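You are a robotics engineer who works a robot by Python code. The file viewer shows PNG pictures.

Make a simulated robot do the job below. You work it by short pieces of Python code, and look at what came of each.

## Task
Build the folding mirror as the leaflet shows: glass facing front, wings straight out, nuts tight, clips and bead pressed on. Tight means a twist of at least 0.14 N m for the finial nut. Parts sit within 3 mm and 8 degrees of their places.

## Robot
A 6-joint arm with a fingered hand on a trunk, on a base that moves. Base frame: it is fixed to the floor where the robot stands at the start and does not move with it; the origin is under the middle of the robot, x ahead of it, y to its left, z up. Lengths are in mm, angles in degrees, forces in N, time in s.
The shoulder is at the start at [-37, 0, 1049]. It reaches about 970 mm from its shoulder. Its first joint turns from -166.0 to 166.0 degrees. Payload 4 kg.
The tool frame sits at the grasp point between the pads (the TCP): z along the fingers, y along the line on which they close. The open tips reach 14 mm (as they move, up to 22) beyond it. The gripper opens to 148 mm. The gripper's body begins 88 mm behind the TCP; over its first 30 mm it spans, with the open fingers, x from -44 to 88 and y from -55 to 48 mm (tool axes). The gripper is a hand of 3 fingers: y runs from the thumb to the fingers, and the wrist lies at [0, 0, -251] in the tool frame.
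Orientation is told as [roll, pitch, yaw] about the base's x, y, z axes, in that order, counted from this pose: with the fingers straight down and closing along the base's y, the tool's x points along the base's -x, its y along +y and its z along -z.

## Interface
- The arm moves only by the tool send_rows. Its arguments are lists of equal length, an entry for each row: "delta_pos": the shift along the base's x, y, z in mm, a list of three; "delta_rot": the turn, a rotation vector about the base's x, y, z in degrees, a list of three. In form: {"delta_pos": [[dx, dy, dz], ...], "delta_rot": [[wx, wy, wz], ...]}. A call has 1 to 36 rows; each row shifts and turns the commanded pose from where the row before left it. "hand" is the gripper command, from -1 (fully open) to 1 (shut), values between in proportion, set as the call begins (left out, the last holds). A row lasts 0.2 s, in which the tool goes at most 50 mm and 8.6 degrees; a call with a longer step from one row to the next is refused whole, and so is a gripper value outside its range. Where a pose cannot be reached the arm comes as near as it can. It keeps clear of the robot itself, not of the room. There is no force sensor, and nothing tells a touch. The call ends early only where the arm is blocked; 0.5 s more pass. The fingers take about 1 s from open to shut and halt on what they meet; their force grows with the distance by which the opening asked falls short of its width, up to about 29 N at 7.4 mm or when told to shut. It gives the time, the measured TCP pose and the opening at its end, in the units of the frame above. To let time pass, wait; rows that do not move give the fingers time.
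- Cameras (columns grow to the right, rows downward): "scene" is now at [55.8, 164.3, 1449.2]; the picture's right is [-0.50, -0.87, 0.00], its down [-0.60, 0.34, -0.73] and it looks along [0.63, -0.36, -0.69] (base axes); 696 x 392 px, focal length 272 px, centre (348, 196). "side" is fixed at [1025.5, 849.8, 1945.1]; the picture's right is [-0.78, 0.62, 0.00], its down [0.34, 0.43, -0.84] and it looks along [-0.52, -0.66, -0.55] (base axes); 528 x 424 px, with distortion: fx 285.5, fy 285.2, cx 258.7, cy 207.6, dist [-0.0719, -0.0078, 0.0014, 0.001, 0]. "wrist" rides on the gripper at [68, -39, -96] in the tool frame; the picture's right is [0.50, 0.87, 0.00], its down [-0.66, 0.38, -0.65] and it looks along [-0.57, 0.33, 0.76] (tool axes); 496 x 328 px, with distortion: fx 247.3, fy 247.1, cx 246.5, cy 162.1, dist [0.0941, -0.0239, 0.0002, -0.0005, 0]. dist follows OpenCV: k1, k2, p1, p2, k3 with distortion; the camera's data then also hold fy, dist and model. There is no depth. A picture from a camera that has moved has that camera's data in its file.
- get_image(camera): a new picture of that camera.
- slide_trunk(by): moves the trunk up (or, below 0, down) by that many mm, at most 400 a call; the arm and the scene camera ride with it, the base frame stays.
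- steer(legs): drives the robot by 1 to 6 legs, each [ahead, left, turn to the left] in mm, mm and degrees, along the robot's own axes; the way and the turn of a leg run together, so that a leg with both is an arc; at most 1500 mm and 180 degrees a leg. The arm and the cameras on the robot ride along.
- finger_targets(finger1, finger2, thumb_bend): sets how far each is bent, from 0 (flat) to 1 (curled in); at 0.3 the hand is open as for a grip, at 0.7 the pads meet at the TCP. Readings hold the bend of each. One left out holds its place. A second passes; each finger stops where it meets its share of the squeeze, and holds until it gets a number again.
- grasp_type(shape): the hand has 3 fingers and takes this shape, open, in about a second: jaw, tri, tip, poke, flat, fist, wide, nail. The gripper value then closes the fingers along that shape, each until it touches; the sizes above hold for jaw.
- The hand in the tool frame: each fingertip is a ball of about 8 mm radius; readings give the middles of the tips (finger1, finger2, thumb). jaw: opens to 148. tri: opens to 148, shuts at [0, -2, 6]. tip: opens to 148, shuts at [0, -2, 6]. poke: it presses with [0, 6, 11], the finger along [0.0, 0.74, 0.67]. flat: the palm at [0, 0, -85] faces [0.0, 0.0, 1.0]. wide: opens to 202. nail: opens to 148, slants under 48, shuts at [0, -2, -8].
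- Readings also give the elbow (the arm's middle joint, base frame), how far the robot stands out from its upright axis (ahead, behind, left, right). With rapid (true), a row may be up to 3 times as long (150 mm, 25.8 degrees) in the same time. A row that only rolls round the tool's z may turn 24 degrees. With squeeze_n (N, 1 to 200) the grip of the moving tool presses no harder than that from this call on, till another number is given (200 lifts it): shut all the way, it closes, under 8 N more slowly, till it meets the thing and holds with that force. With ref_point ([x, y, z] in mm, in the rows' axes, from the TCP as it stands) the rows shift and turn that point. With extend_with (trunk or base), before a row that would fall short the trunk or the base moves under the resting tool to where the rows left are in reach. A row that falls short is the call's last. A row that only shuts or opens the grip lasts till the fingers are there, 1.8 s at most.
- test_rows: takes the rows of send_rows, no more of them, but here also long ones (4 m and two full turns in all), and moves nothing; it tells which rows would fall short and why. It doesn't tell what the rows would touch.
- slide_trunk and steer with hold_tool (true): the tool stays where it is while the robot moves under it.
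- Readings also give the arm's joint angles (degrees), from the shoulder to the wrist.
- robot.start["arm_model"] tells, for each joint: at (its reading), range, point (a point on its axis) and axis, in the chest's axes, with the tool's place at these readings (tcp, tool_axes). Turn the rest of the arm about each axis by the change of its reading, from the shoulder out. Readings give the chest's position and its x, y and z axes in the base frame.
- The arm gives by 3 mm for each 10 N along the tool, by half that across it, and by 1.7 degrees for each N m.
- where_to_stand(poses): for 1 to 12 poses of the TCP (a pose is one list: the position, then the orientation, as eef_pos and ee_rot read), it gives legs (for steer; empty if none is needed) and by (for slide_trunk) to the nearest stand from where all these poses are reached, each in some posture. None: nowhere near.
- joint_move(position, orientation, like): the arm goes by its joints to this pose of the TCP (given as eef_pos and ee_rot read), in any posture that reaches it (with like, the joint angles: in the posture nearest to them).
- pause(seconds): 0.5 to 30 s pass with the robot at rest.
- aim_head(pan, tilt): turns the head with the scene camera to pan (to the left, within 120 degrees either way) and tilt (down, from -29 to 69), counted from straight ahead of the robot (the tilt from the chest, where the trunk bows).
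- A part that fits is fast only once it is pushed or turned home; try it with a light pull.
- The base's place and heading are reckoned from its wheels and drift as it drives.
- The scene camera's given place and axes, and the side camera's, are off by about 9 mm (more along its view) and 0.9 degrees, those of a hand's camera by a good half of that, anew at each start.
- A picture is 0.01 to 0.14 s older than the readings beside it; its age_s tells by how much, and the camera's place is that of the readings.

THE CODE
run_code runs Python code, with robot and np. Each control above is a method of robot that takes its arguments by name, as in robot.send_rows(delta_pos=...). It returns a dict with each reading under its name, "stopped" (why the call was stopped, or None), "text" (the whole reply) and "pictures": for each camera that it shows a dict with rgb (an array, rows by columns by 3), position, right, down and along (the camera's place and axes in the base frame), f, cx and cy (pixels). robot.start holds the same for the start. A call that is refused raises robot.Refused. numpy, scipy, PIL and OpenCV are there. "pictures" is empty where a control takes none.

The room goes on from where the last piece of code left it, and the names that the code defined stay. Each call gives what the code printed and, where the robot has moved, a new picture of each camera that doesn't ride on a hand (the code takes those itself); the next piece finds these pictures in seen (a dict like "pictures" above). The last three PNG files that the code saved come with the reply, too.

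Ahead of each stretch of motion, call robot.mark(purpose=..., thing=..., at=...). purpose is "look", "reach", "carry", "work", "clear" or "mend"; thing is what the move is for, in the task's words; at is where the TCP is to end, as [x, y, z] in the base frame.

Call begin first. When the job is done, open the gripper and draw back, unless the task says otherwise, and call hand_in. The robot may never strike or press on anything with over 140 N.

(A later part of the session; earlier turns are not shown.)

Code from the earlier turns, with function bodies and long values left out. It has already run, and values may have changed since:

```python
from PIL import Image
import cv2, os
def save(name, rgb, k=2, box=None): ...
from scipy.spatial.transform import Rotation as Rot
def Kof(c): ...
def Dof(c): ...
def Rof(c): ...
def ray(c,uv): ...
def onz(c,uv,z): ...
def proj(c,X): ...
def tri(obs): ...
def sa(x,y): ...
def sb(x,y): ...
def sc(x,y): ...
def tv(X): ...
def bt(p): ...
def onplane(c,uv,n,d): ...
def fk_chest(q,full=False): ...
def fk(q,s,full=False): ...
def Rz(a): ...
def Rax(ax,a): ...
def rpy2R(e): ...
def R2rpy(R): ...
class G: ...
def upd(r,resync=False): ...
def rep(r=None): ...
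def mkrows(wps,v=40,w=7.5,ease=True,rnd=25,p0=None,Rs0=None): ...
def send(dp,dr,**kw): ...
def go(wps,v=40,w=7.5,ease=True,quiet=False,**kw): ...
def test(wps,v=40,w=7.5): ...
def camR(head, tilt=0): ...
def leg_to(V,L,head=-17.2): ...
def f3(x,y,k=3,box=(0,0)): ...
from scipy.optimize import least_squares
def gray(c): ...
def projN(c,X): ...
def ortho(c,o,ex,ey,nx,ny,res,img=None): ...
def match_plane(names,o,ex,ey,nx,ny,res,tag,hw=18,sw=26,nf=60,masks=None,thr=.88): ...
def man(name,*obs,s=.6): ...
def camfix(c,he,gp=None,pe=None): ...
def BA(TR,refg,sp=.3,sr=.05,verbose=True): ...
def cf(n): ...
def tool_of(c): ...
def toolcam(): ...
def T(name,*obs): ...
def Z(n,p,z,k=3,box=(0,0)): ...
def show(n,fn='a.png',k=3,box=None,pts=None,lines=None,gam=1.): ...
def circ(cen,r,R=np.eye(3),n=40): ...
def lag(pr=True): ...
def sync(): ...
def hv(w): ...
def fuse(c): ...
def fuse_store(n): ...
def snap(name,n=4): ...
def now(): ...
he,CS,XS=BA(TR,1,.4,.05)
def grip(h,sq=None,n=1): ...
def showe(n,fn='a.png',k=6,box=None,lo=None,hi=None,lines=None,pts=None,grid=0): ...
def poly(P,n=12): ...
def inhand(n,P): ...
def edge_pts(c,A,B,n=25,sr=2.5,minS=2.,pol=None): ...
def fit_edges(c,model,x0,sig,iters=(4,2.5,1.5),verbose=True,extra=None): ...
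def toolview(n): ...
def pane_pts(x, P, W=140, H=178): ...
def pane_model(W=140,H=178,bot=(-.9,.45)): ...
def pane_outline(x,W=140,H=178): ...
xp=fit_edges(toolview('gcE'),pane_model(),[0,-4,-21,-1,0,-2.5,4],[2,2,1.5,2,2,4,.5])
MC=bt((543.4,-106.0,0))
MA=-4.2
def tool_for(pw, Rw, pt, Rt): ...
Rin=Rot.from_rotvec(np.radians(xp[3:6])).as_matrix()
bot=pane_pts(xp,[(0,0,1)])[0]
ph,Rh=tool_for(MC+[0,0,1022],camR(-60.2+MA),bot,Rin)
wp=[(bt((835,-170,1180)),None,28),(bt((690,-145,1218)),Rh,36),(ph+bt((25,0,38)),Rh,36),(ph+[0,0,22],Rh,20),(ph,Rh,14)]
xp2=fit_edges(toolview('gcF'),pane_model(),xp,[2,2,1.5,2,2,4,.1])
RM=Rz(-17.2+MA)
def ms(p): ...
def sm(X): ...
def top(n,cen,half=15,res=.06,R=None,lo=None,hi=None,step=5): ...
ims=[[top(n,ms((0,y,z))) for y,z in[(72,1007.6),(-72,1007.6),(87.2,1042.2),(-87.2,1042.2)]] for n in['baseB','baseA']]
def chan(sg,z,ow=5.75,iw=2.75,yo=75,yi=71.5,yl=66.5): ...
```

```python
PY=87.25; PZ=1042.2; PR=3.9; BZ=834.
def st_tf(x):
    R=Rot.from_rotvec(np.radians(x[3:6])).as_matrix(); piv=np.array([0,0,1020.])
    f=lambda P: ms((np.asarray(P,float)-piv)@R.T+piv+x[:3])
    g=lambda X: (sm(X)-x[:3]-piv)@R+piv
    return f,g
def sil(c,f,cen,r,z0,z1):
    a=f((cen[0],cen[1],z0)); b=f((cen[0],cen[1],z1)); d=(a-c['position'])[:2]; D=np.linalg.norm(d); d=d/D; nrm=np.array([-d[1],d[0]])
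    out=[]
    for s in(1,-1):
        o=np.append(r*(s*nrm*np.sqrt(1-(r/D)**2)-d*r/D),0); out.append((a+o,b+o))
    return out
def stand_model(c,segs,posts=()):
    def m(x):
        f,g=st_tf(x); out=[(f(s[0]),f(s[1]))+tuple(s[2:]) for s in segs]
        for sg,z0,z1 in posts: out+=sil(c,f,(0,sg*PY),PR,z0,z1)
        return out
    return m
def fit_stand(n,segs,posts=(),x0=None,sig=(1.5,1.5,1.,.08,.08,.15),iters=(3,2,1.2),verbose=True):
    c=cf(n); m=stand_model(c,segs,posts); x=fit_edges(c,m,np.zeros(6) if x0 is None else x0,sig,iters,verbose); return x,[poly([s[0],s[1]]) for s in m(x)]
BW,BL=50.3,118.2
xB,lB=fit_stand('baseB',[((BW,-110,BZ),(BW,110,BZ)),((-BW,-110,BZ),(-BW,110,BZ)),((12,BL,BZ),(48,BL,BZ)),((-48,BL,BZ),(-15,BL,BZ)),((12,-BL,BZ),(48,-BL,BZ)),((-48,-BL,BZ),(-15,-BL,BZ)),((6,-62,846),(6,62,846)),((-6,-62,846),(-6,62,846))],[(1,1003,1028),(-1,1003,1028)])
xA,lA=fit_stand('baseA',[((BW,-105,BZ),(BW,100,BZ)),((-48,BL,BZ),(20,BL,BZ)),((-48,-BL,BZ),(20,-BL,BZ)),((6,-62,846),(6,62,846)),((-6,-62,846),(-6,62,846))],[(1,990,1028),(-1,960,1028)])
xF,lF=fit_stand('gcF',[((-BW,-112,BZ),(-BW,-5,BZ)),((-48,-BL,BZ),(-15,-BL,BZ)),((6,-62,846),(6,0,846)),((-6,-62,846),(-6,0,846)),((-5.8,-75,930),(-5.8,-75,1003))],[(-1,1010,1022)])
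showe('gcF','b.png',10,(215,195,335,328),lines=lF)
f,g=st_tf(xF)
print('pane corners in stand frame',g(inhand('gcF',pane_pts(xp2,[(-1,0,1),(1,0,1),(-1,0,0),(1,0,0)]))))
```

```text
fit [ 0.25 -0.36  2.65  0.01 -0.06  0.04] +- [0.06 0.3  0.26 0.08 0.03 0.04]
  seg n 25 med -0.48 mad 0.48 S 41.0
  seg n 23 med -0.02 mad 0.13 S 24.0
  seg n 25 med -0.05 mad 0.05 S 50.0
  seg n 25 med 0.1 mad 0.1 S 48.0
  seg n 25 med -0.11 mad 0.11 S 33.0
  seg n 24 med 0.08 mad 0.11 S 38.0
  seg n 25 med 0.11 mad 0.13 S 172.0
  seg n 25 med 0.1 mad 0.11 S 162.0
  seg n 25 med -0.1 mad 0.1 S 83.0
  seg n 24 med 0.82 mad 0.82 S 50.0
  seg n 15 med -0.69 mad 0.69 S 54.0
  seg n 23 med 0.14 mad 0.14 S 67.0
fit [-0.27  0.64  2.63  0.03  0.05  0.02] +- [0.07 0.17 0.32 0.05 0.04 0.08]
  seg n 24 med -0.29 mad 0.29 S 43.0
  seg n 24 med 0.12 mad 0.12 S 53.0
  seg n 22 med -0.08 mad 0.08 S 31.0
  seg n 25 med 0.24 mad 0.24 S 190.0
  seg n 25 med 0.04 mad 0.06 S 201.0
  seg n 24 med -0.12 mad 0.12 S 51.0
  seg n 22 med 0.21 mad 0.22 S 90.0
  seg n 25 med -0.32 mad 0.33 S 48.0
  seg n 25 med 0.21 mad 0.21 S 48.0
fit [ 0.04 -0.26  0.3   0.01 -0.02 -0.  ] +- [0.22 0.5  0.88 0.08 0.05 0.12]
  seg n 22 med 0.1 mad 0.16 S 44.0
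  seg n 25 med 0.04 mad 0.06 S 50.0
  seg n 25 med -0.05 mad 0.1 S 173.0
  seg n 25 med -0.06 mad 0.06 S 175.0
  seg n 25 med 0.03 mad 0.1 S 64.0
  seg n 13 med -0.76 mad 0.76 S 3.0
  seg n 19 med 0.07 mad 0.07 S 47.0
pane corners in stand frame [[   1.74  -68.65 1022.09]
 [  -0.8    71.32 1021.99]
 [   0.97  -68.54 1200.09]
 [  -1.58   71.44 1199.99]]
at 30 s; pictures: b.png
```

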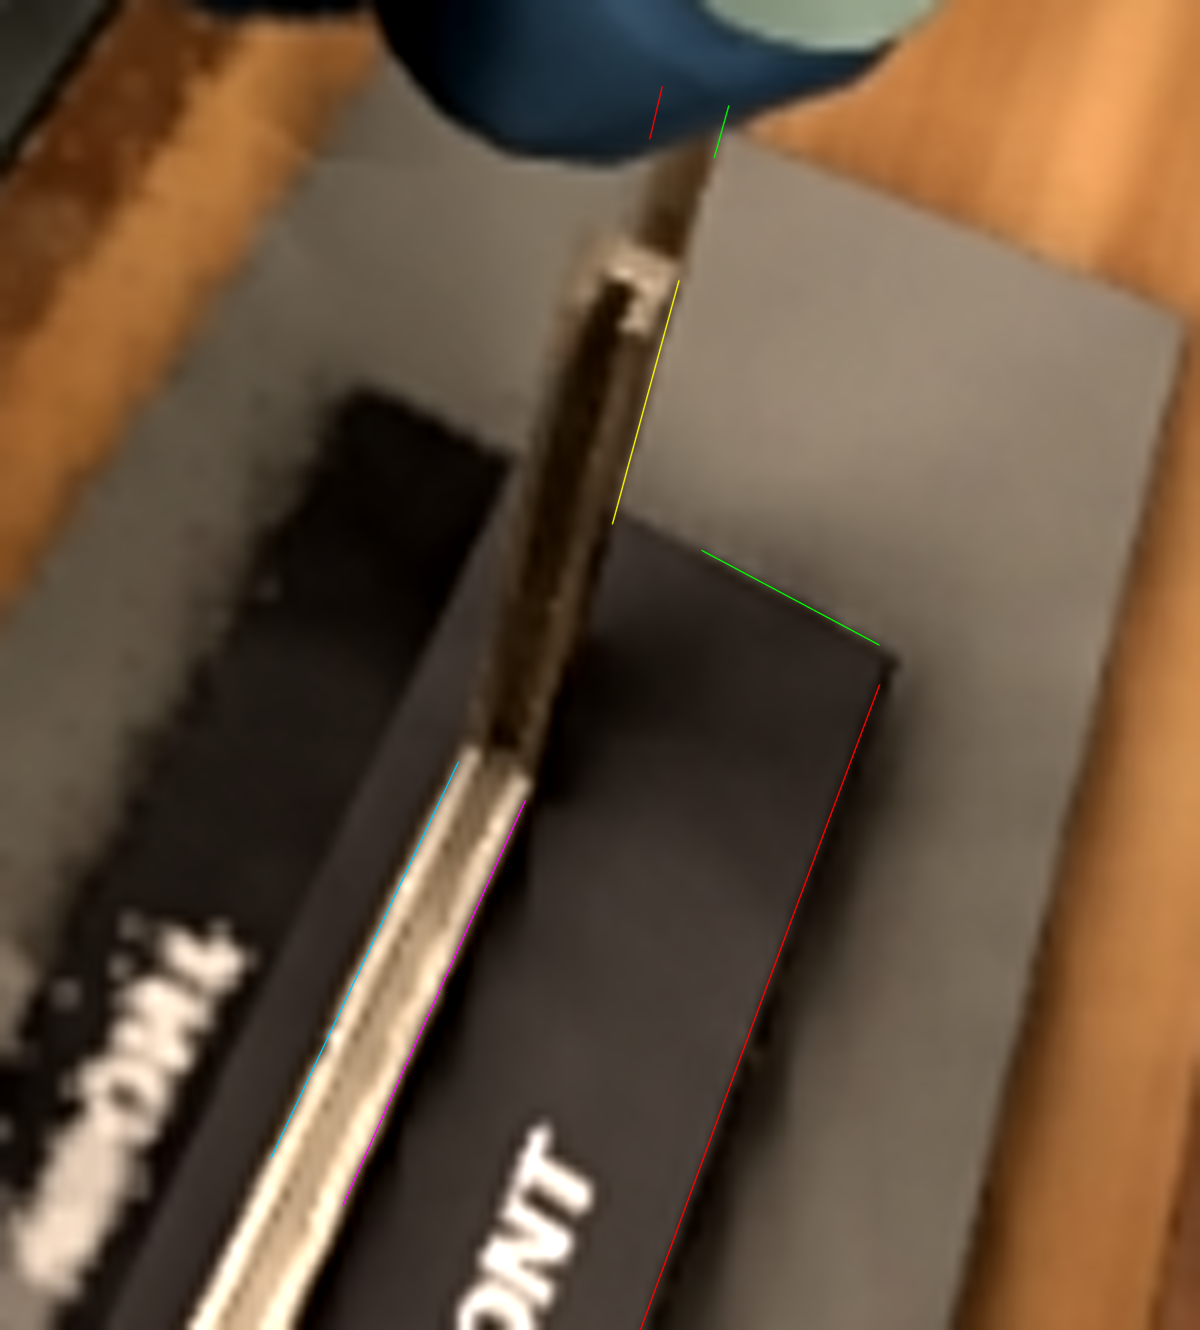

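```python
def edge_pts(c,A,B,n=25,sr=2.5,minS=2.,pol=None):
    img=np.asarray(c['rgb'],np.float32); H_,W_=img.shape[:2]
    L_=np.linalg.norm(np.diff(projN(c,np.array([A,B])),axis=0)); n=int(np.clip(L_/1.5,4,n))
    ts=np.linspace(0,1,n); X=A+(B-A)*ts[:,None]
    uv=projN(c,X); uv2=projN(c,X+(B-A)*1e-3); out=[]
    for k in range(n):
        if not(4<uv[k,0]<W_-5 and 4<uv[k,1]<H_-5): continue
        t=uv2[k]-uv[k]; t/=np.linalg.norm(t); nn=np.array([-t[1],t[0]])
        s=np.arange(-sr-1,sr+1.01,.25); P=uv[k]+s[:,None,None]*nn+np.array([-1.5,-.5,.5,1.5])[None,:,None]*t
        pr=cv2.remap(img,P[...,0].astype(np.float32),P[...,1].astype(np.float32),cv2.INTER_CUBIC).mean(1)
        d=(pr[4:]-pr[:-4]); g=np.linalg.norm(d,axis=1) if pol is None else np.maximum(0,pol*d.mean(1))*1.7; ss=s[2:-2]
        i=int(np.argmax(g))
        if i in(0,len(g)-1) or g[i]<minS: continue
        di=.5*(g[i-1]-g[i+1])/(g[i-1]-2*g[i]+g[i+1]-1e-9)
        out.append((ts[k],uv[k]+(ss[i]+di*.25)*nn,nn,g[i]))
    return out
def snapo(cam='scene',n=6):
    cs=[robot.get_image(camera=cam)['pictures'][cam] for i in range(n)]; c=dict(cs[-1]); c['rgb']=np.mean([x['rgb'].astype(np.float32) for x in cs],0); return c
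def draw(c,fn,k,box,lines=(),pts=None,gam=1):
    im=np.asarray(c['rgb'],np.float32)[box[1]:box[3],box[0]:box[2]]; im=255*(np.clip(im,0,255)/255)**gam
    im=np.clip(cv2.resize(im,None,fx=k,fy=k,interpolation=cv2.INTER_CUBIC),0,255).astype(np.uint8)
    cols=[(255,0,0),(0,255,0),(0,200,255),(255,0,255),(255,255,0)]
    for i,L_ in enumerate(lines):
        q=(projN(c,np.array(L_))-box[:2]+.5)*k-.5; q=q[np.abs(q).max(1)<5000]
        if len(q)>1: cv2.polylines(im,[(q*16).astype(np.int32)],False,cols[i%5],1,cv2.LINE_AA,4)
    if pts is not None:
        for q in (projN(c,np.array(pts))-box[:2]+.5)*k-.5: cv2.circle(im,tuple((q*16).astype(int).tolist()),40,(255,0,0),-1,cv2.LINE_AA,4)
    if fn: Image.fromarray(im).save(fn)
    return im
SC=snapo()
def s8(x,y): return np.array([320+(x+.5)/8-.5,180+(y+.5)/8-.5])
cp=[(ms((0,PY,PZ)),s8(319,785)),(ms((0,-PY,PZ)),s8(866,541)),(ms((BW,BL,BZ)),s8(145,1022)),(ms((-BW,-BL,BZ)),s8(911,981)),(ms((0,PY,BZ)),s8(298,1112)),(XS['ring'],s8(367,277)),(XS['wingTip'],s8(283,479)),(XS['leafBR'],s8(247,890)),(XS['g1TR'],s8(270,238))]
S=least_squares(lambda h:np.concatenate([(projN(camfix(SC,h),np.array([a for a,b in cp]))-np.array([b for a,b in cp])).ravel()/.4,h/[.9,.9,.9,7,7,12]]),np.zeros(6)); G.hs=S.x; print(S.x,S.fun)
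SCf=camfix(SC,G.hs)
lines=[poly([ms(p) for p in[(BW,BL,BZ),(BW,-BL,BZ),(-BW,-BL,BZ),(-BW,BL,BZ),(BW,BL,BZ)]]),poly(chan(1,1007.6,yi=70.8,yl=65.8)),poly(chan(-1,1007.6,yi=70.8,yl=65.8))]+[inhand('gcF',l) for l in pane_outline(xp2)]
draw(SCf,'a.png',10,(330,190,445,350),lines)
```

```text
[ 0.76  0.26  0.27 -0.7   6.67 14.34] [-0.73  0.25  1.59 -0.27  0.46 -2.32 -0.1   0.18 -0.02  0.3  -1.2   0.24 -0.1   0.28  0.15  0.19 -0.26  1.41  0.84  0.29  0.3  -0.1   0.95  1.2 ]
at 30 s; pictures: a.png
```

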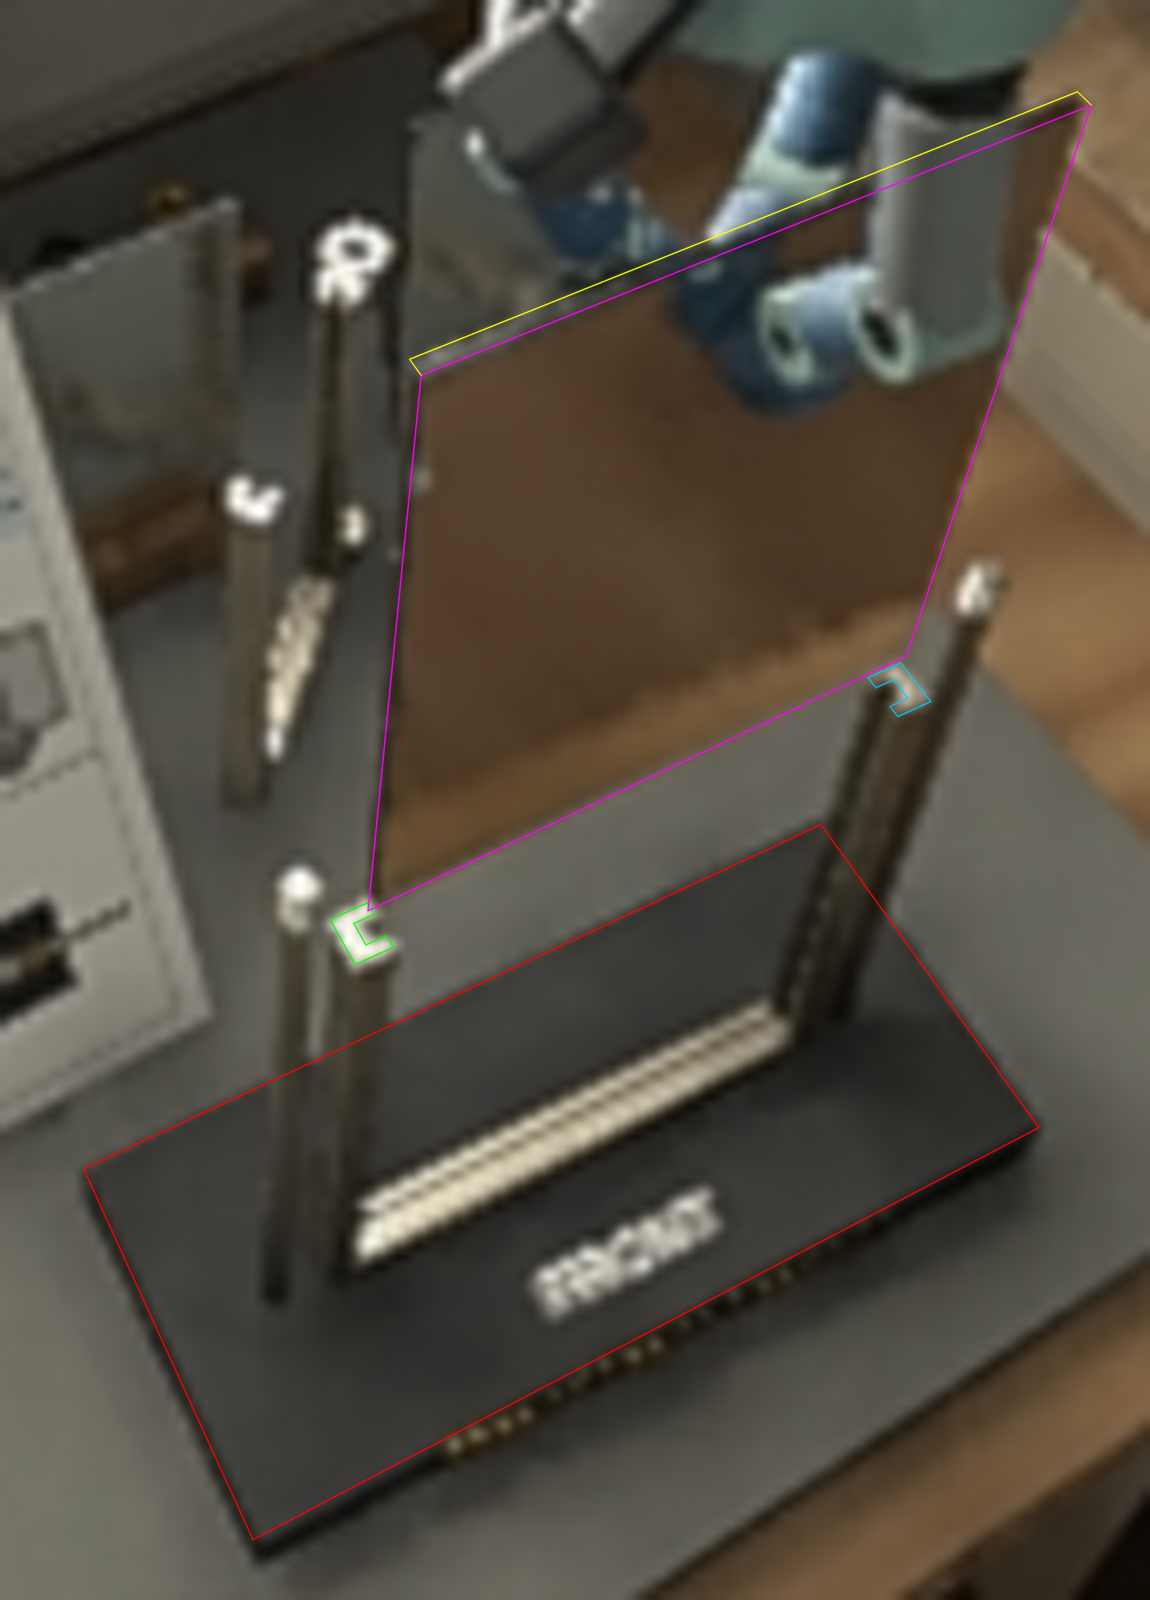

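```python
def fitmv(model,P,iters=(3,2,1.3),verbose=2,se=.3):
    """P: dict name->(value(s),sigma). model(d)->(segs[(cam,A,B,tag[,pol])], extra residuals)"""
    keys=list(P); sz=[np.size(P[k][0]) for k in keys]; x0=np.concatenate([np.ravel(np.array(P[k][0],float)) for k in keys]); sig=np.concatenate([np.ones(s)*P[k][1] for k,s in zip(keys,sz)])
    def un(x):
        d={};i=0
        for k,s in zip(keys,sz): d[k]=x[i] if np.ndim(P[k][0])==0 else x[i:i+s]; i+=s
        return d
    x=x0.copy()
    for sr in iters:
        segs,_=model(un(x)); obs=[edge_pts(s[0],s[1],s[2],sr=sr,pol=s[4] if len(s)>4 else None) for s in segs]
        obs=[(np.array([q[0] for q in o]),np.array([q[1] for q in o]),np.array([q[2] for q in o]),np.array([q[3] for q in o])) if len(o)>1 else None for o in obs]
        def errs(segs): return [None if o is None else np.sum((projN(s[0],s[1]+(s[2]-s[1])*o[0][:,None])-o[1])*o[2],1) for s,o in zip(segs,obs)]
        def res(x):
            segs,ex=model(un(x)); r=[]
            for e in errs(segs):
                if e is not None: e=e/se; r.append(np.sign(e)*np.sqrt(2*np.log1p(e*e/2))*np.sqrt(min(1,4/len(e))))
            r.append((x-x0)/sig); r.append(np.ravel(ex)); return np.concatenate(r)
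        S=least_squares(res,x,x_scale=sig); x=S.x
    d=un(x); sd=un(np.sqrt(np.diag(np.linalg.inv(S.jac.T@S.jac)))); segs,ex=model(d)
    if verbose:
        print('cost %.1f'%(2*S.cost))
        for k in keys: print(' ',k,np.round(d[k],2),'+-',np.round(sd[k],2))
    if verbose>1: print('  '+'; '.join(f"{s[3]}:{np.median(e):.2f}/{np.median(np.abs(e)):.2f}(n{len(e)},S{np.median(o[3]):.0f})" for s,e,o in zip(segs,errs(segs),obs) if e is not None)); print('  extra',np.ravel(ex).round(1))
    return d,segs
def pert(c,pe):
    d=dict(c); R=Rof(c)@Rot.from_rotvec(np.radians(pe[:3])).as_matrix().T; d['position']=c['position']+pe[3:]; d['right'],d['down'],d['along']=R; return d
cA,cB,cF=cf('baseA'),cf('baseB'),cf('gcF')
def topobs(n,cen,px): # pick in a top() picture -> pixel
    return projN(cf(n),(np.array(cen)+RM[:,1]*(15-px[0]*.06)+RM[:,0]*(15-px[1]*.06))[None])[0]
PO=[('A',1,topobs('baseA',ms((0,87.2,1042.2)),(233,248))),('A',-1,topobs('baseA',ms((0,-87.2,1042.2)),(242,247))),('B',1,topobs('baseB',ms((0,87.2,1042.2)),(253,250))),('B',-1,topobs('baseB',ms((0,-87.2,1042.2)),(255,245)))]
CO=[('A',1,topobs('baseA',ms((0,72,1007.6)),(262,248))),('A',-1,topobs('baseA',ms((0,-72,1007.6)),(210,247))),('B',1,topobs('baseB',ms((0,72,1007.6)),(282,245))),('B',-1,topobs('baseB',ms((0,-72,1007.6)),(231,245)))]
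pF,RF=tool_of('gcF')
def model(d):
    cs=dict(A=pert(cA,d['A']),B=pert(cB,d['B']),F=pert(cF,d['F']),S=pert(SCf,d['S']))
    Q=Rz(d['st'][2]); f=lambda P: ms(np.array(P,float)@Q.T+[d['st'][0],d['st'][1],0])
    W,L_,Zb,Zr,rw,py=d['BW'],d['BL'],d['BZ'],d['ZR'],d['rw'],d['PY']
    raw=dict(B=[((W,-110,Zb),(W,110,Zb)),((-W,-110,Zb),(-W,110,Zb)),((12,L_,Zb),(48,L_,Zb)),((-48,L_,Zb),(-15,L_,Zb)),((12,-L_,Zb),(48,-L_,Zb)),((-48,-L_,Zb),(-15,-L_,Zb)),((rw,-62,Zr),(rw,62,Zr)),((-rw,-62,Zr),(-rw,62,Zr))],
     A=[((W,-105,Zb),(W,100,Zb)),((-48,L_,Zb),(20,L_,Zb)),((-48,-L_,Zb),(20,-L_,Zb)),((rw,-62,Zr),(rw,62,Zr)),((-rw,-62,Zr),(-rw,62,Zr))],
     F=[((-W,-112,Zb),(-W,-5,Zb)),((-48,-L_,Zb),(-15,-L_,Zb)),((rw,-62,Zr),(rw,0,Zr)),((-rw,-62,Zr),(-rw,0,Zr)),((-5.8,-d['CY']-4,930),(-5.8,-d['CY']-4,1003))],
     S=[((W,-90,Zb),(W,30,Zb)),((W,75,Zb),(W,112,Zb)),((-48,-L_,Zb),(5,-L_,Zb)),((rw,-55,Zr),(rw,55,Zr)),((-rw,-55,Zr),(-rw,55,Zr))])
    segs=[(cs[k],f(a),f(b),k+str(i)) for k in raw for i,(a,b) in enumerate(raw[k])]
    for k,sg,z0,z1 in[('B',1,1005,1028),('B',-1,1005,1028),('A',1,995,1028),('A',-1,960,1028),('S',1,935,1010),('S',-1,1000,1028)]:
        segs+=[(cs[k],a,b,k+'p') for a,b in sil(cs[k],f,(0,sg*py),d['PR'],z0,z1)]
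    ex=[(projN(cs[k],f((0,sg*py,d['PZ']))[None])[0]-u)/.25 for k,sg,u in PO]+[(projN(cs[k],f((0,sg*d['CY'],d['CZ']))[None])[0]-u)/.25 for k,sg,u in CO]
    Rr=Rot.from_rotvec(np.radians(d['F'][:3])).as_matrix()
    def pw(*a): return (RF@pane_pts(d['pane'],[a],d['W'],d['H'])[0]+pF-cF['position'])@Rr.T+cF['position']+d['F'][3:]
    for i,(a,b) in enumerate([((-.95,1,0),(-.25,1,0)),((-.95,-1,0),(-.25,-1,0)),((.2,-1,0),(.7,-1,0)),((-1,-.5,0),(-1,.5,0)),((-1,-1,.03),(-1,-1,.3)),((-.6,-1,1),(.45,-1,1))]): segs.append((cs['F'],pw(*a),pw(*b),'Fg%d'%i))
    for i,(a,b) in enumerate([((1,-1,.35),(1,-1,.95)),((-1,-1,.05),(-1,-1,.75)),((-.8,-1,1),(.9,-1,1))]): segs.append((cs['S'],pw(*a),pw(*b),'Sg%d'%i))
    G.pw=pw; G.f=f; G.cs=cs
    return segs,np.concatenate(ex)
pe=np.array([.07,.07,.07,.5,.5,.5])
Pm=dict(A=(np.zeros(6),pe),B=(np.zeros(6),pe),F=(np.zeros(6),pe*1.5),S=(np.zeros(6),np.array([.5,.5,.5,4,4,4])),st=(np.zeros(3),np.array([1,1,.3])),BW=(50.3,1),BL=(118.2,1.5),BZ=(834.,2),ZR=(846.,2),rw=(6.,.3),PY=(87.3,1),PR=(3.9,.3),PZ=(1042.2,1.5),CY=(71.,1),CZ=(1007.6,1.5),W=(140.,1),H=(175.,4),pane=(xp2,np.array([1.2,1.5,1.,2,.7,2,.1])))
d,segs=fitmv(model,Pm)
Q=Rz(d['st'][2]); print([ (sm(G.pw(*a))-[d['st'][0],d['st'][1],0])@Q for a in[(-1,0,1),(1,0,1),(-1,0,0),(1,0,0)]])
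draw(G.cs['S'],'a.png',10,(330,190,445,350),[poly([s[1],s[2]]) for s in segs if s[3][0]=='S'])
```

```text
cost 113.6
  A [-0.05 -0.    0.   -0.17 -0.41 -0.38] +- [0.04 0.05 0.05 0.37 0.35 0.35]
  B [ 0.03  0.07 -0.01  0.06  0.31 -0.04] +- [0.03 0.03 0.05 0.35 0.35 0.36]
  F [-0.03  0.09 -0.    0.3   0.09  0.36] +- [0.07 0.06 0.09 0.5  0.6  0.7 ]
  S [ 0.03  0.02 -0.23  0.92  2.34  3.35] +- [0.2  0.13 0.18 2.12 2.3  3.01]
  st [-0.16  0.04  0.05] +- [0.34 0.34 0.06]
  BW 50.75 +- 0.24
  BL 118.56 +- 0.41
  BZ 835.5 +- 1.2
  ZR 846.89 +- 1.11
  rw 6.01 +- 0.08
  PY 87.26 +- 0.27
  PR 3.71 +- 0.04
  PZ 1042.23 +- 0.51
  CY 70.19 +- 0.24
  CZ 1008.08 +- 0.63
  W 140.94 +- 0.72
  H 176.21 +- 1.92
  pane [  0.45  -5.12 -22.29  -1.95  -0.11  -2.64   3.79] +- [0.86 0.21 0.44 0.09 0.36 0.14 0.07]
  B0:-0.30/0.30(n25,S41); B1:-0.28/0.41(n25,S24); B2:-0.06/0.06(n17,S49); B3:0.13/0.13(n18,S48); B4:-0.09/0.09(n17,S31); B5:0.09/0.10(n17,S37); B6:0.06/0.09(n25,S175); B7:0.09/0.11(n25,S161); A0:-0.06/0.11(n25,S44); A1:0.04/0.08(n24,S53); A2:0.02/0.06(n22,S31); A3:0.09/0.13(n25,S191); A4:-0.08/0.10(n25,S202); F0:-0.14/0.18(n22,S44); F1:0.08/0.09(n13,S49); F2:-0.01/0.09(n25,S174); F3:-0.03/0.05(n25,S177); F4:-0.14/0.20(n16,S64); S0:-0.08/0.08(n25,S46); S1:0.01/0.06(n9,S35); S2:0.10/0.10(n13,S51); S3:-0.29/0.29(n25,S167); S4:0.22/0.22(n25,S168); Bp:-0.02/0.05(n12,S85); Bp:0.35/0.36(n12,S47); Bp:-1.03/1.03(n7,S20); Bp:-0.06/0.18(n8,S67); Ap:0.24/0.25(n18,S51); Ap:-0.04/0.06(n15,S89); Ap:-0.07/0.10(n25,S46); Ap:-0.16/0.16(n25,S48); Sp:-0.27/0.27(n10,S36); Sp:0.09/0.20(n7,S52); Sp:-0.30/0.40(n4,S62); Sp:0.12/0.12(n3,S72); Fg0:0.01/0.08(n24,S77); Fg1:0.04/0.05(n25,S57); Fg2:-0.02/0.16(n18,S44); Fg3:-0.04/0.07(n4,S72); Fg4:-0.06/0.14(n22,S23); Fg5:0.04/0.10(n23,S36); Sg0:-0.19/0.30(n19,S52);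 Sg1:0.10/0.13(n25,S65); Sg2:0.00/0.05(n24,S33)
  extra [ 0.5 -0.9 -0.8 -0.9 -0.1  0.2 -0.7 -0.6  0.1 -0.2 -0.9 -0.2  0.2 -1.3  1.1 -0.5]
[array([   1.69,  -67.9 , 1024.96]), array([  -0.92,   73.01, 1025.13]), array([   1.06,  -68.13, 1201.17]), array([  -1.54,   72.78, 1201.34])]
at 30 s; pictures: a.png
```

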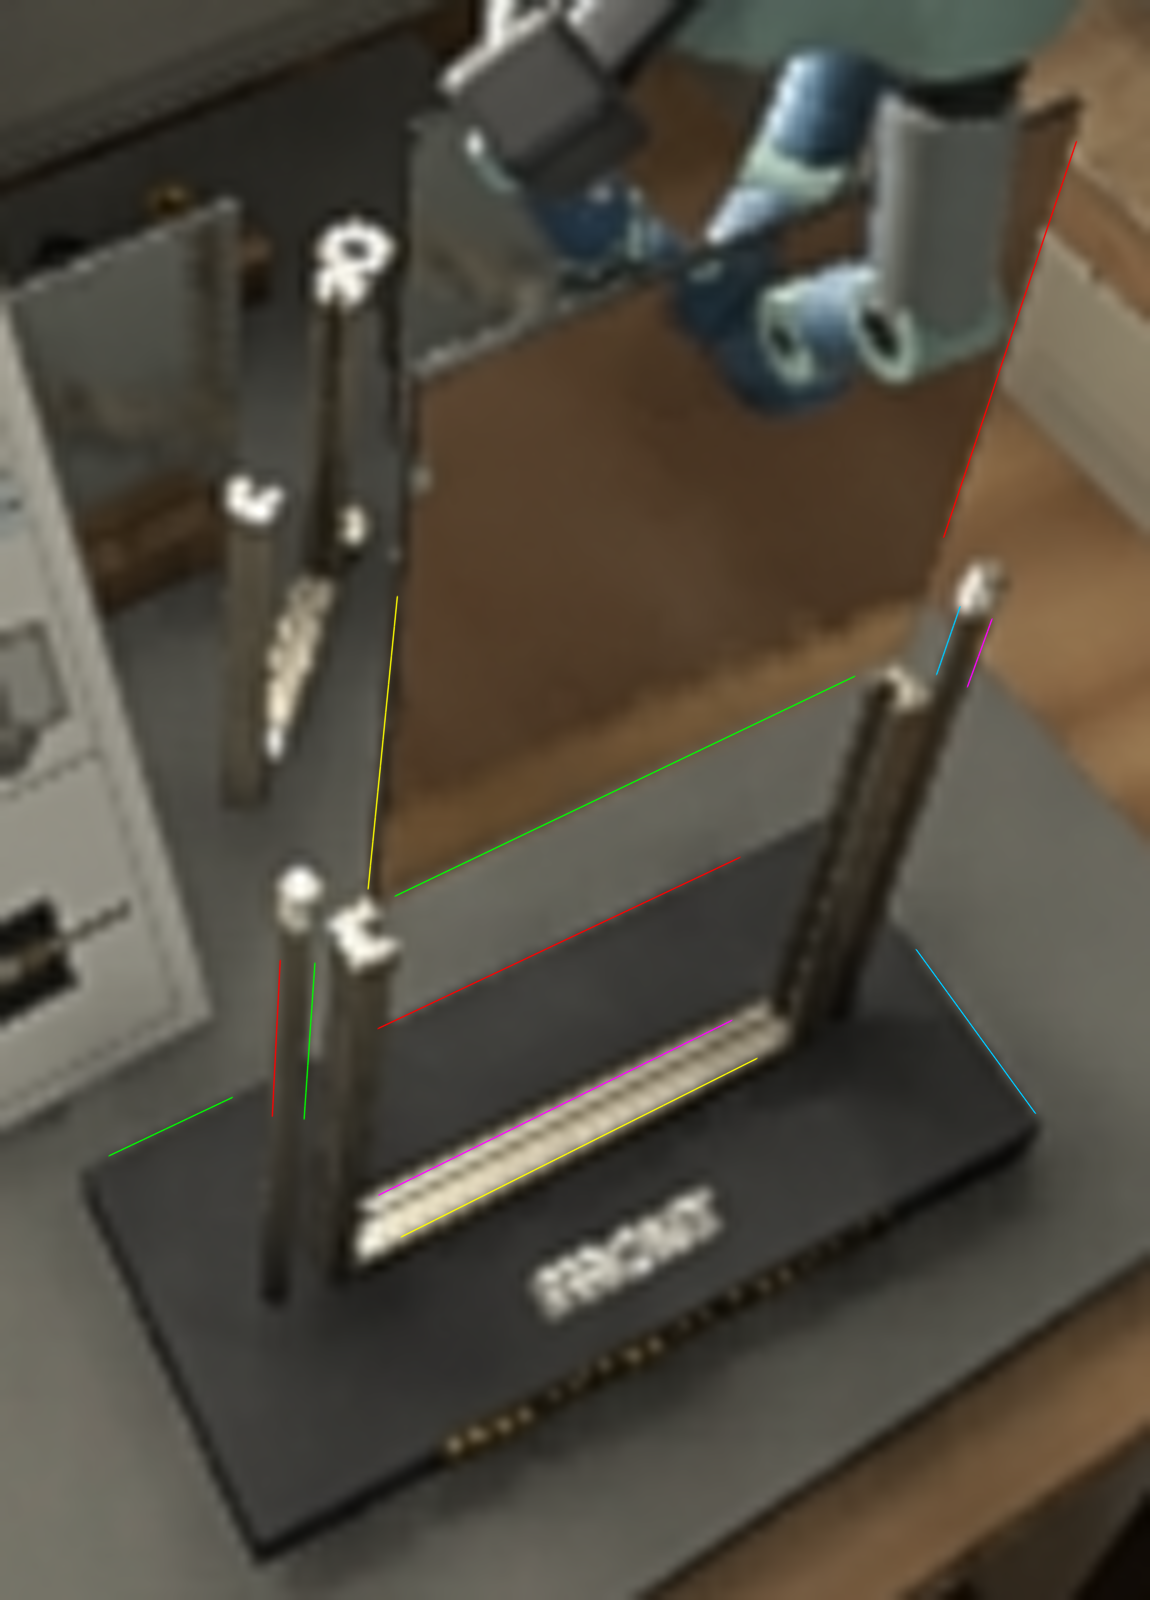

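```python
_m=model
def model2(d):
    segs,ex=_m(d); segs=[s for s in segs if s[3]!='Sg0']; segs.append((G.cs['S'],G.pw(1,1,.4),G.pw(1,1,.95),'Sg0')); return segs,ex
Pm2={k:((d[k] if k in('S',) else v[0]),v[1]) for k,v in Pm.items()}
d,segs=fitmv(model2,Pm2,iters=(2,1.3,1.3))
Q=Rz(d['st'][2]); cor=np.array([ (sm(G.pw(*a))-[d['st'][0],d['st'][1],0])@Q for a in[(-1,0,1),(1,0,1),(-1,0,0),(1,0,0)]]); print(cor)
```

```text
cost 107.4
  A [-0.05 -0.01 -0.   -0.26 -0.37 -0.31] +- [0.04 0.05 0.05 0.37 0.35 0.35]
  B [ 0.04  0.07 -0.01  0.14  0.32  0.06] +- [0.03 0.03 0.05 0.35 0.35 0.36]
  F [-0.02  0.09  0.01  0.29 -0.03  0.27] +- [0.07 0.06 0.09 0.5  0.6  0.7 ]
  S [-0.01  0.02 -0.31  0.96  4.26  5.14] +- [0.2  0.13 0.18 2.12 2.3  3.01]
  st [-0.09  0.12  0.05] +- [0.34 0.34 0.06]
  BW 50.75 +- 0.23
  BL 118.66 +- 0.4
  BZ 835.3 +- 1.2
  ZR 846.35 +- 1.11
  rw 6.02 +- 0.08
  PY 87.45 +- 0.26
  PR 3.73 +- 0.04
  PZ 1041.99 +- 0.51
  CY 70.33 +- 0.24
  CZ 1007.79 +- 0.63
  W 139.9 +- 0.7
  H 175.86 +- 1.92
  pane [ -0.17  -4.99 -22.06  -1.92  -0.25  -2.59   3.78] +- [0.86 0.21 0.44 0.09 0.36 0.14 0.07]
  B0:-0.33/0.33(n25,S41); B1:-0.25/0.34(n25,S24); B2:-0.06/0.06(n17,S49); B3:0.12/0.12(n18,S48); B4:-0.10/0.10(n17,S31); B5:0.09/0.09(n17,S37); B6:0.07/0.09(n25,S174); B7:0.09/0.10(n25,S162); A0:-0.04/0.11(n25,S44); A1:0.04/0.07(n24,S53); A2:0.01/0.07(n22,S31); A3:0.11/0.12(n25,S190); A4:-0.08/0.09(n25,S200); F0:-0.13/0.16(n22,S44); F1:0.07/0.08(n13,S49); F2:-0.00/0.09(n25,S177); F3:-0.05/0.06(n25,S181); F4:-0.13/0.19(n16,S64); S0:-0.06/0.06(n25,S46); S1:-0.03/0.06(n9,S36); S2:0.08/0.08(n13,S51); S3:-0.27/0.27(n25,S168); S4:0.25/0.25(n25,S169); Bp:-0.00/0.04(n12,S84); Bp:0.38/0.41(n12,S47); Bp:-1.05/1.05(n7,S20); Bp:-0.05/0.16(n8,S66); Ap:0.21/0.21(n18,S50); Ap:-0.03/0.04(n15,S91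); Ap:-0.12/0.12(n25,S47); Ap:-0.14/0.14(n25,S48); Sp:-0.16/0.16(n10,S36); Sp:0.11/0.31(n8,S54); Sp:-0.35/0.41(n4,S62); Sp:0.07/0.07(n3,S72); Fg0:0.01/0.05(n24,S78); Fg1:0.06/0.07(n25,S56); Fg2:-0.03/0.11(n13,S46); Fg3:-0.03/0.07(n4,S72); Fg4:-0.10/0.14(n22,S23); Fg5:0.05/0.11(n24,S33); Sg1:0.01/0.07(n25,S65); Sg2:0.01/0.03(n24,S32); Sg0:-0.02/0.15(n17,S55)
  extra [ 0.5 -0.9 -0.7 -0.9 -0.1  0.3 -0.8 -0.5  0.1 -0.2 -0.8 -0.1  0.2 -1.3  1.1 -0.5]
[[   1.63  -68.58 1025.12]
 [  -0.91   71.3  1024.98]
 [   1.11  -68.42 1200.98]
 [  -1.44   71.46 1200.84]]
at 30 s; pictures: none, as the robot has not moved
```

```python
MC=ms((d['st'][0],d['st'][1],0)); MA+=d['st'][2]; RM=Rz(-17.2+MA)
PY,PR,PZ,BW,BL,BZ,ZR,CY,CZ=87.4,3.75,1042.1,50.75,118.6,835.3,846.5,70.4,1007.8
def frame_from(cor):  # right-bottom, left-bottom, right-top
    ey=cor[1]-cor[0]; ey/=np.linalg.norm(ey); ez=cor[2]-cor[0]; ez-=ey*(ez@ey); ez/=np.linalg.norm(ez); return cor[0],np.stack([np.cross(ey,ez),ey,ez],1)
def rel_target(cur,des,base=None):
    """cur, des: (origin,R) of the held part in stand frame -> commanded tool pose"""
    p,R=base or (G.p,G.R); Q=RM@des[1]@cur[1].T@RM.T
    return ms(des[0])+Q@(p-ms(cur[0])),Q@R
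cur=frame_from(cor); base=(G.p.copy(),G.R.copy())
des=(np.array([0,-69.2,1010.5]),Rax([1,0,0],1.5))
go([rel_target(cur,des)],v=7); lag()
c=snap('gcG',8)
xp3=d['pane'].copy()
def fit_pane_stand(n,xp,useS=True,W=139.9,H=176.,sp=(.5,1,.4,1.5,.7,2,.05),verbose=1,bot=(-.6,.45),chz=(930,1003)):
    c0=cf(n); pT,RT=tool_of(n); S_=camfix(snapo(),G.hs) if useS else None
    def model(d):
        cF=pert(c0,d['F']); f=ms; segs=[]
        for i,(a,b) in enumerate([((-BW,-112,BZ),(-BW,-5,BZ)),((-48,-BL,BZ),(-15,-BL,BZ)),((-6,-62,ZR),(-6,0,ZR)),((-5.8,-CY-4,chz[0]),(-5.8,-CY-4,chz[1]))]): segs.append((cF,f(a),f(b),'F%d'%i))
        Rr=Rot.from_rotvec(np.radians(d['F'][:3])).as_matrix()
        def pw(*a): return (RT@pane_pts(d['pane'],[a],W,H)[0]+pT-c0['position'])@Rr.T+c0['position']+d['F'][3:]
        for i,(a,b) in enumerate([((-.95,1,0),(-.25,1,0)),((-.95,-1,0),(-.25,-1,0)),((.2,-1,0),(.7,-1,0)),((-1,-.5,0),(-1,.5,0)),((-1,-1,.03),(-1,-1,.3)),((bot[0],-1,1),(bot[1],-1,1))]): segs.append((cF,pw(*a),pw(*b),'Fg%d'%i))
        if useS:
            cS=pert(S_,G.Sp); G.cS=cS
            for i,(a,b) in enumerate([((1,1,.4),(1,1,.9)),((-1,-1,.05),(-1,-1,.75)),((-.7,-1,1),(.8,-1,1))]): segs.append((cS,pw(*a),pw(*b),'Sg%d'%i))
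        G.pw=pw; G.cF=cF
        return segs,np.zeros(1)
    d,segs=fitmv(model,dict(F=(G.Fp,np.array([.07,.07,.07,.6,.6,.6])),pane=(xp,np.array(sp))),iters=(2.5,1.5,1.3),verbose=verbose)
    cor=np.array([sm(G.pw(*a)) for a in[(-1,0,1),(1,0,1),(-1,0,0),(1,0,0)]]); print(cor); return d,cor
G.Sp=d['S'].copy(); G.Fp=d['F']*.5
d2,cor2=fit_pane_stand('gcG',xp3,verbose=2)
showe('gcG','b.png',12,(235,185,315,295))
draw(G.cS,'a.png',10,(345,190,445,310),[poly(chan(1,CZ,yi=CY,yl=65.8)),poly(chan(-1,CZ,yi=CY,yl=65.8)),poly([G.pw(*a) for a in[(-1,-1,0),(-1,-1,1),(1,-1,1),(1,-1,0)]])])
```

```text
t 30.4 stop None | tcp [ 545.59 -109.88 1166.8 ] cmd [ 547.13 -110.32 1165.68] rot [-2.0, 1.9, -114.1] w 6.3 q [19.1, -11.7, 0.0, 124.1, 3.4, 65.6, -13.9]
true [ 545.59 -110.26 1167.09] lag [-1.54  0.05  1.41] rot lag [0.4  0.02 0.21]
cost 21.6
  F [0.   0.04 0.05 1.22 0.19 0.21] +- [0.05 0.05 0.06 0.31 0.41 0.5 ]
  pane [ -0.03  -5.01 -22.14  -1.88  -0.36  -2.62   3.78] +- [0.44 0.12 0.25 0.05 0.27 0.11 0.04]
  F0:-0.12/0.17(n24,S44); F1:0.01/0.04(n13,S53); F2:-0.02/0.04(n25,S190); F3:-0.21/0.21(n16,S55); Fg0:0.01/0.04(n25,S87); Fg1:0.04/0.05(n25,S59); Fg2:-0.01/0.10(n16,S48); Fg3:-0.02/0.02(n4,S67); Fg4:-0.07/0.15(n20,S23); Fg5:0.04/0.06(n19,S23); Sg0:0.00/0.09(n16,S54); Sg1:-0.08/0.13(n22,S58); Sg2:0.02/0.02(n25,S33)
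  extra [0.]
[[  -0.88  -68.99 1011.62]
 [  -0.81   70.85 1015.69]
 [  -0.65  -74.11 1187.55]
 [  -0.58   65.73 1191.62]]
at 30 s; pictures: scene, side, b.png, a.png
```

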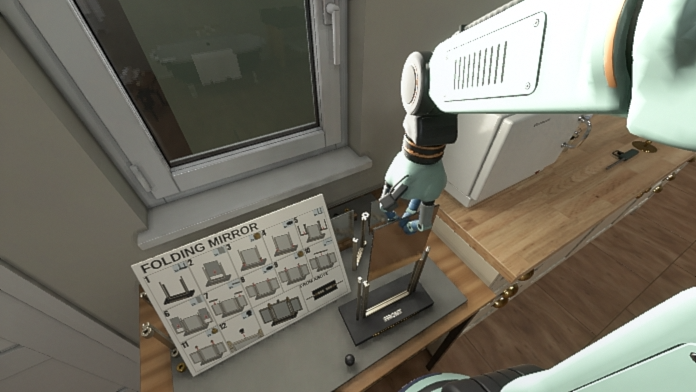

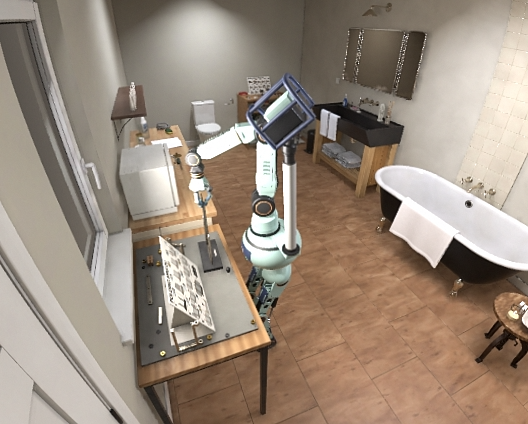

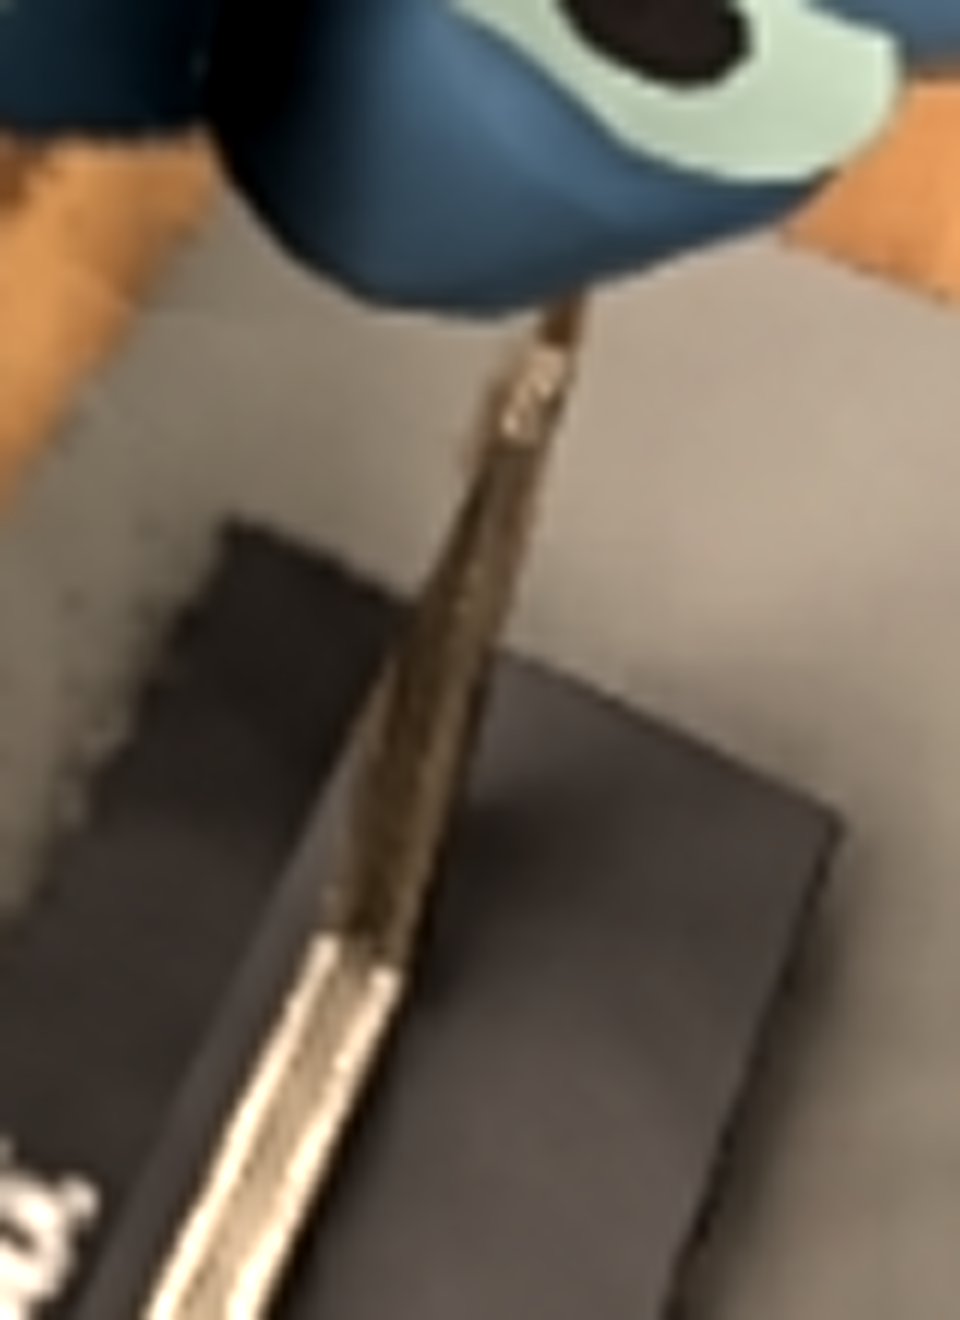

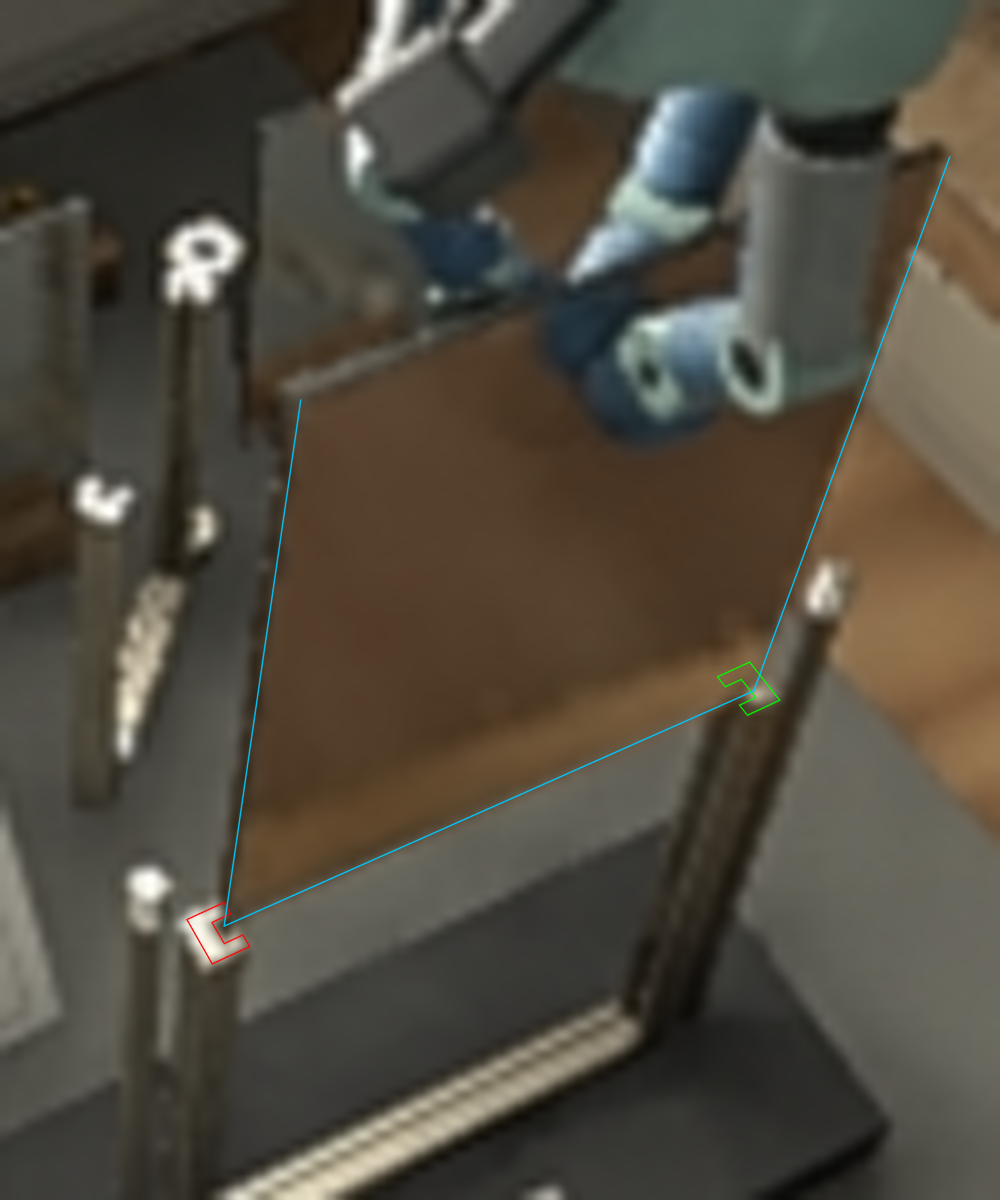

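```python
cur=frame_from(cor2); des=(np.array([0.05,-69.2,1009.6]),Rax([1,0,0],1.6))
go([rel_target(cur,des)],v=2); lag()
c=snap('gcH',6); G.Fp=d2['F']*.5
d2,cor2=fit_pane_stand('gcH',d2['pane'],verbose=1)
```

```text
t 31.1 stop None | tcp [ 546.8 -109.4 1165. ] cmd [ 547.83 -110.4  1163.59] rot [-2.0, 1.9, -114.1] w 6.3 q [18.8, -11.5, 0.0, 124.4, 3.3, 65.1, -13.7]
true [ 546.41 -109.18 1164.3 ] lag [-1.42  1.22  0.71] rot lag [0.48 0.05 0.14]
cost 18.6
  F [-0.04  0.07  0.05  1.03 -0.21  0.37] +- [0.05 0.05 0.06 0.31 0.41 0.5 ]
  pane [  0.09  -5.   -22.14  -1.84  -0.42  -2.61   3.77] +- [0.44 0.12 0.25 0.05 0.26 0.11 0.04]
[[  -0.29  -68.54 1009.15]
 [  -0.12   71.3  1012.97]
 [  -0.    -73.35 1185.09]
 [   0.17   66.49 1188.91]]
at 31 s; pictures: scene, side
```

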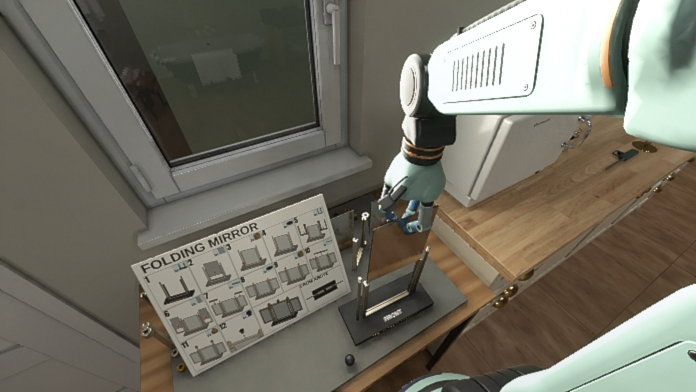

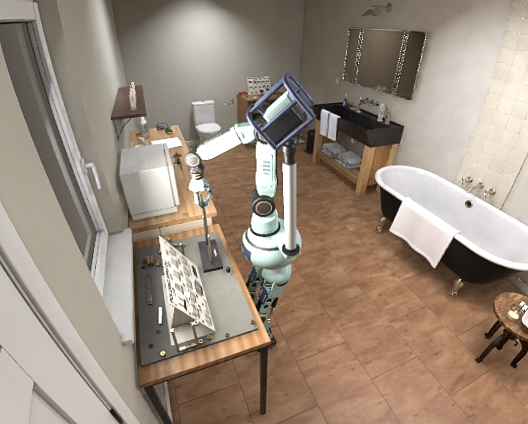

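```python
cur=frame_from(cor2)
wp=[rel_target(cur,(np.array([0.,-68.8,1005.6]),Rax([1,0,0],1.6))),
    rel_target(cur,(np.array([0.,-70.8,1005.2]),Rax([1,0,0],1.6))),
    rel_target(cur,(np.array([0.,-70.7,1004.5]),Rax([1,0,0],0.))),
    rel_target(cur,(np.array([0.,-70.3,1000.5]),Rax([1,0,0],0.)))]
go(wp,v=1.8,w=.8,ease=False); lag()
c=snap('gcI',6); G.Fp=d2['F']*.5
d3,cor3=fit_pane_stand('gcI',d2['pane'],verbose=2,chz=(930,995))
showe('gcI','b.png',12,(235,185,315,295))
draw(G.cS,'a.png',10,(345,190,445,310),[poly([G.pw(*a) for a in[(-1,-1,0),(-1,-1,1),(1,-1,1),(1,-1,0)]])])
```

```text
t 33.3 stop None | tcp [ 546.93 -107.79 1154.  ] cmd [ 547.96 -107.95 1153.13] rot [-1.8, 0.5, -114.1] w 6.3 q [17.3, -11.2, 0.0, 126.0, 1.7, 62.7, -11.5]
true [ 546.82 -107.34 1153.97] lag [-1.14  0.62  0.84] rot lag [0.53 0.03 0.02]
cost 18.5
  F [-0.05  0.07  0.05  0.73 -0.36  0.37] +- [0.05 0.05 0.06 0.31 0.41 0.5 ]
  pane [  0.21  -4.97 -22.01  -1.81   0.    -2.59   3.77] +- [0.43 0.12 0.25 0.05 0.26 0.11 0.04]
  F0:-0.10/0.15(n23,S37); F1:0.05/0.05(n13,S53); F2:-0.05/0.07(n25,S177); F3:-0.19/0.19(n16,S56); Fg0:-0.00/0.03(n25,S83); Fg1:0.03/0.06(n25,S58); Fg2:-0.04/0.11(n14,S40); Fg3:-0.01/0.02(n4,S61); Fg4:-0.04/0.17(n20,S19); Fg5:-0.00/0.10(n25,S27); Sg0:-0.03/0.14(n15,S58); Sg1:-0.05/0.10(n21,S62); Sg2:0.01/0.04(n25,S39)
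  extra [0.]
[[  -0.06  -69.62  999.98]
 [   0.29   70.27 1001.12]
 [  -0.06  -71.05 1175.98]
 [   0.29   68.84 1177.11]]
at 33 s; pictures: scene, side, b.png, a.png
```

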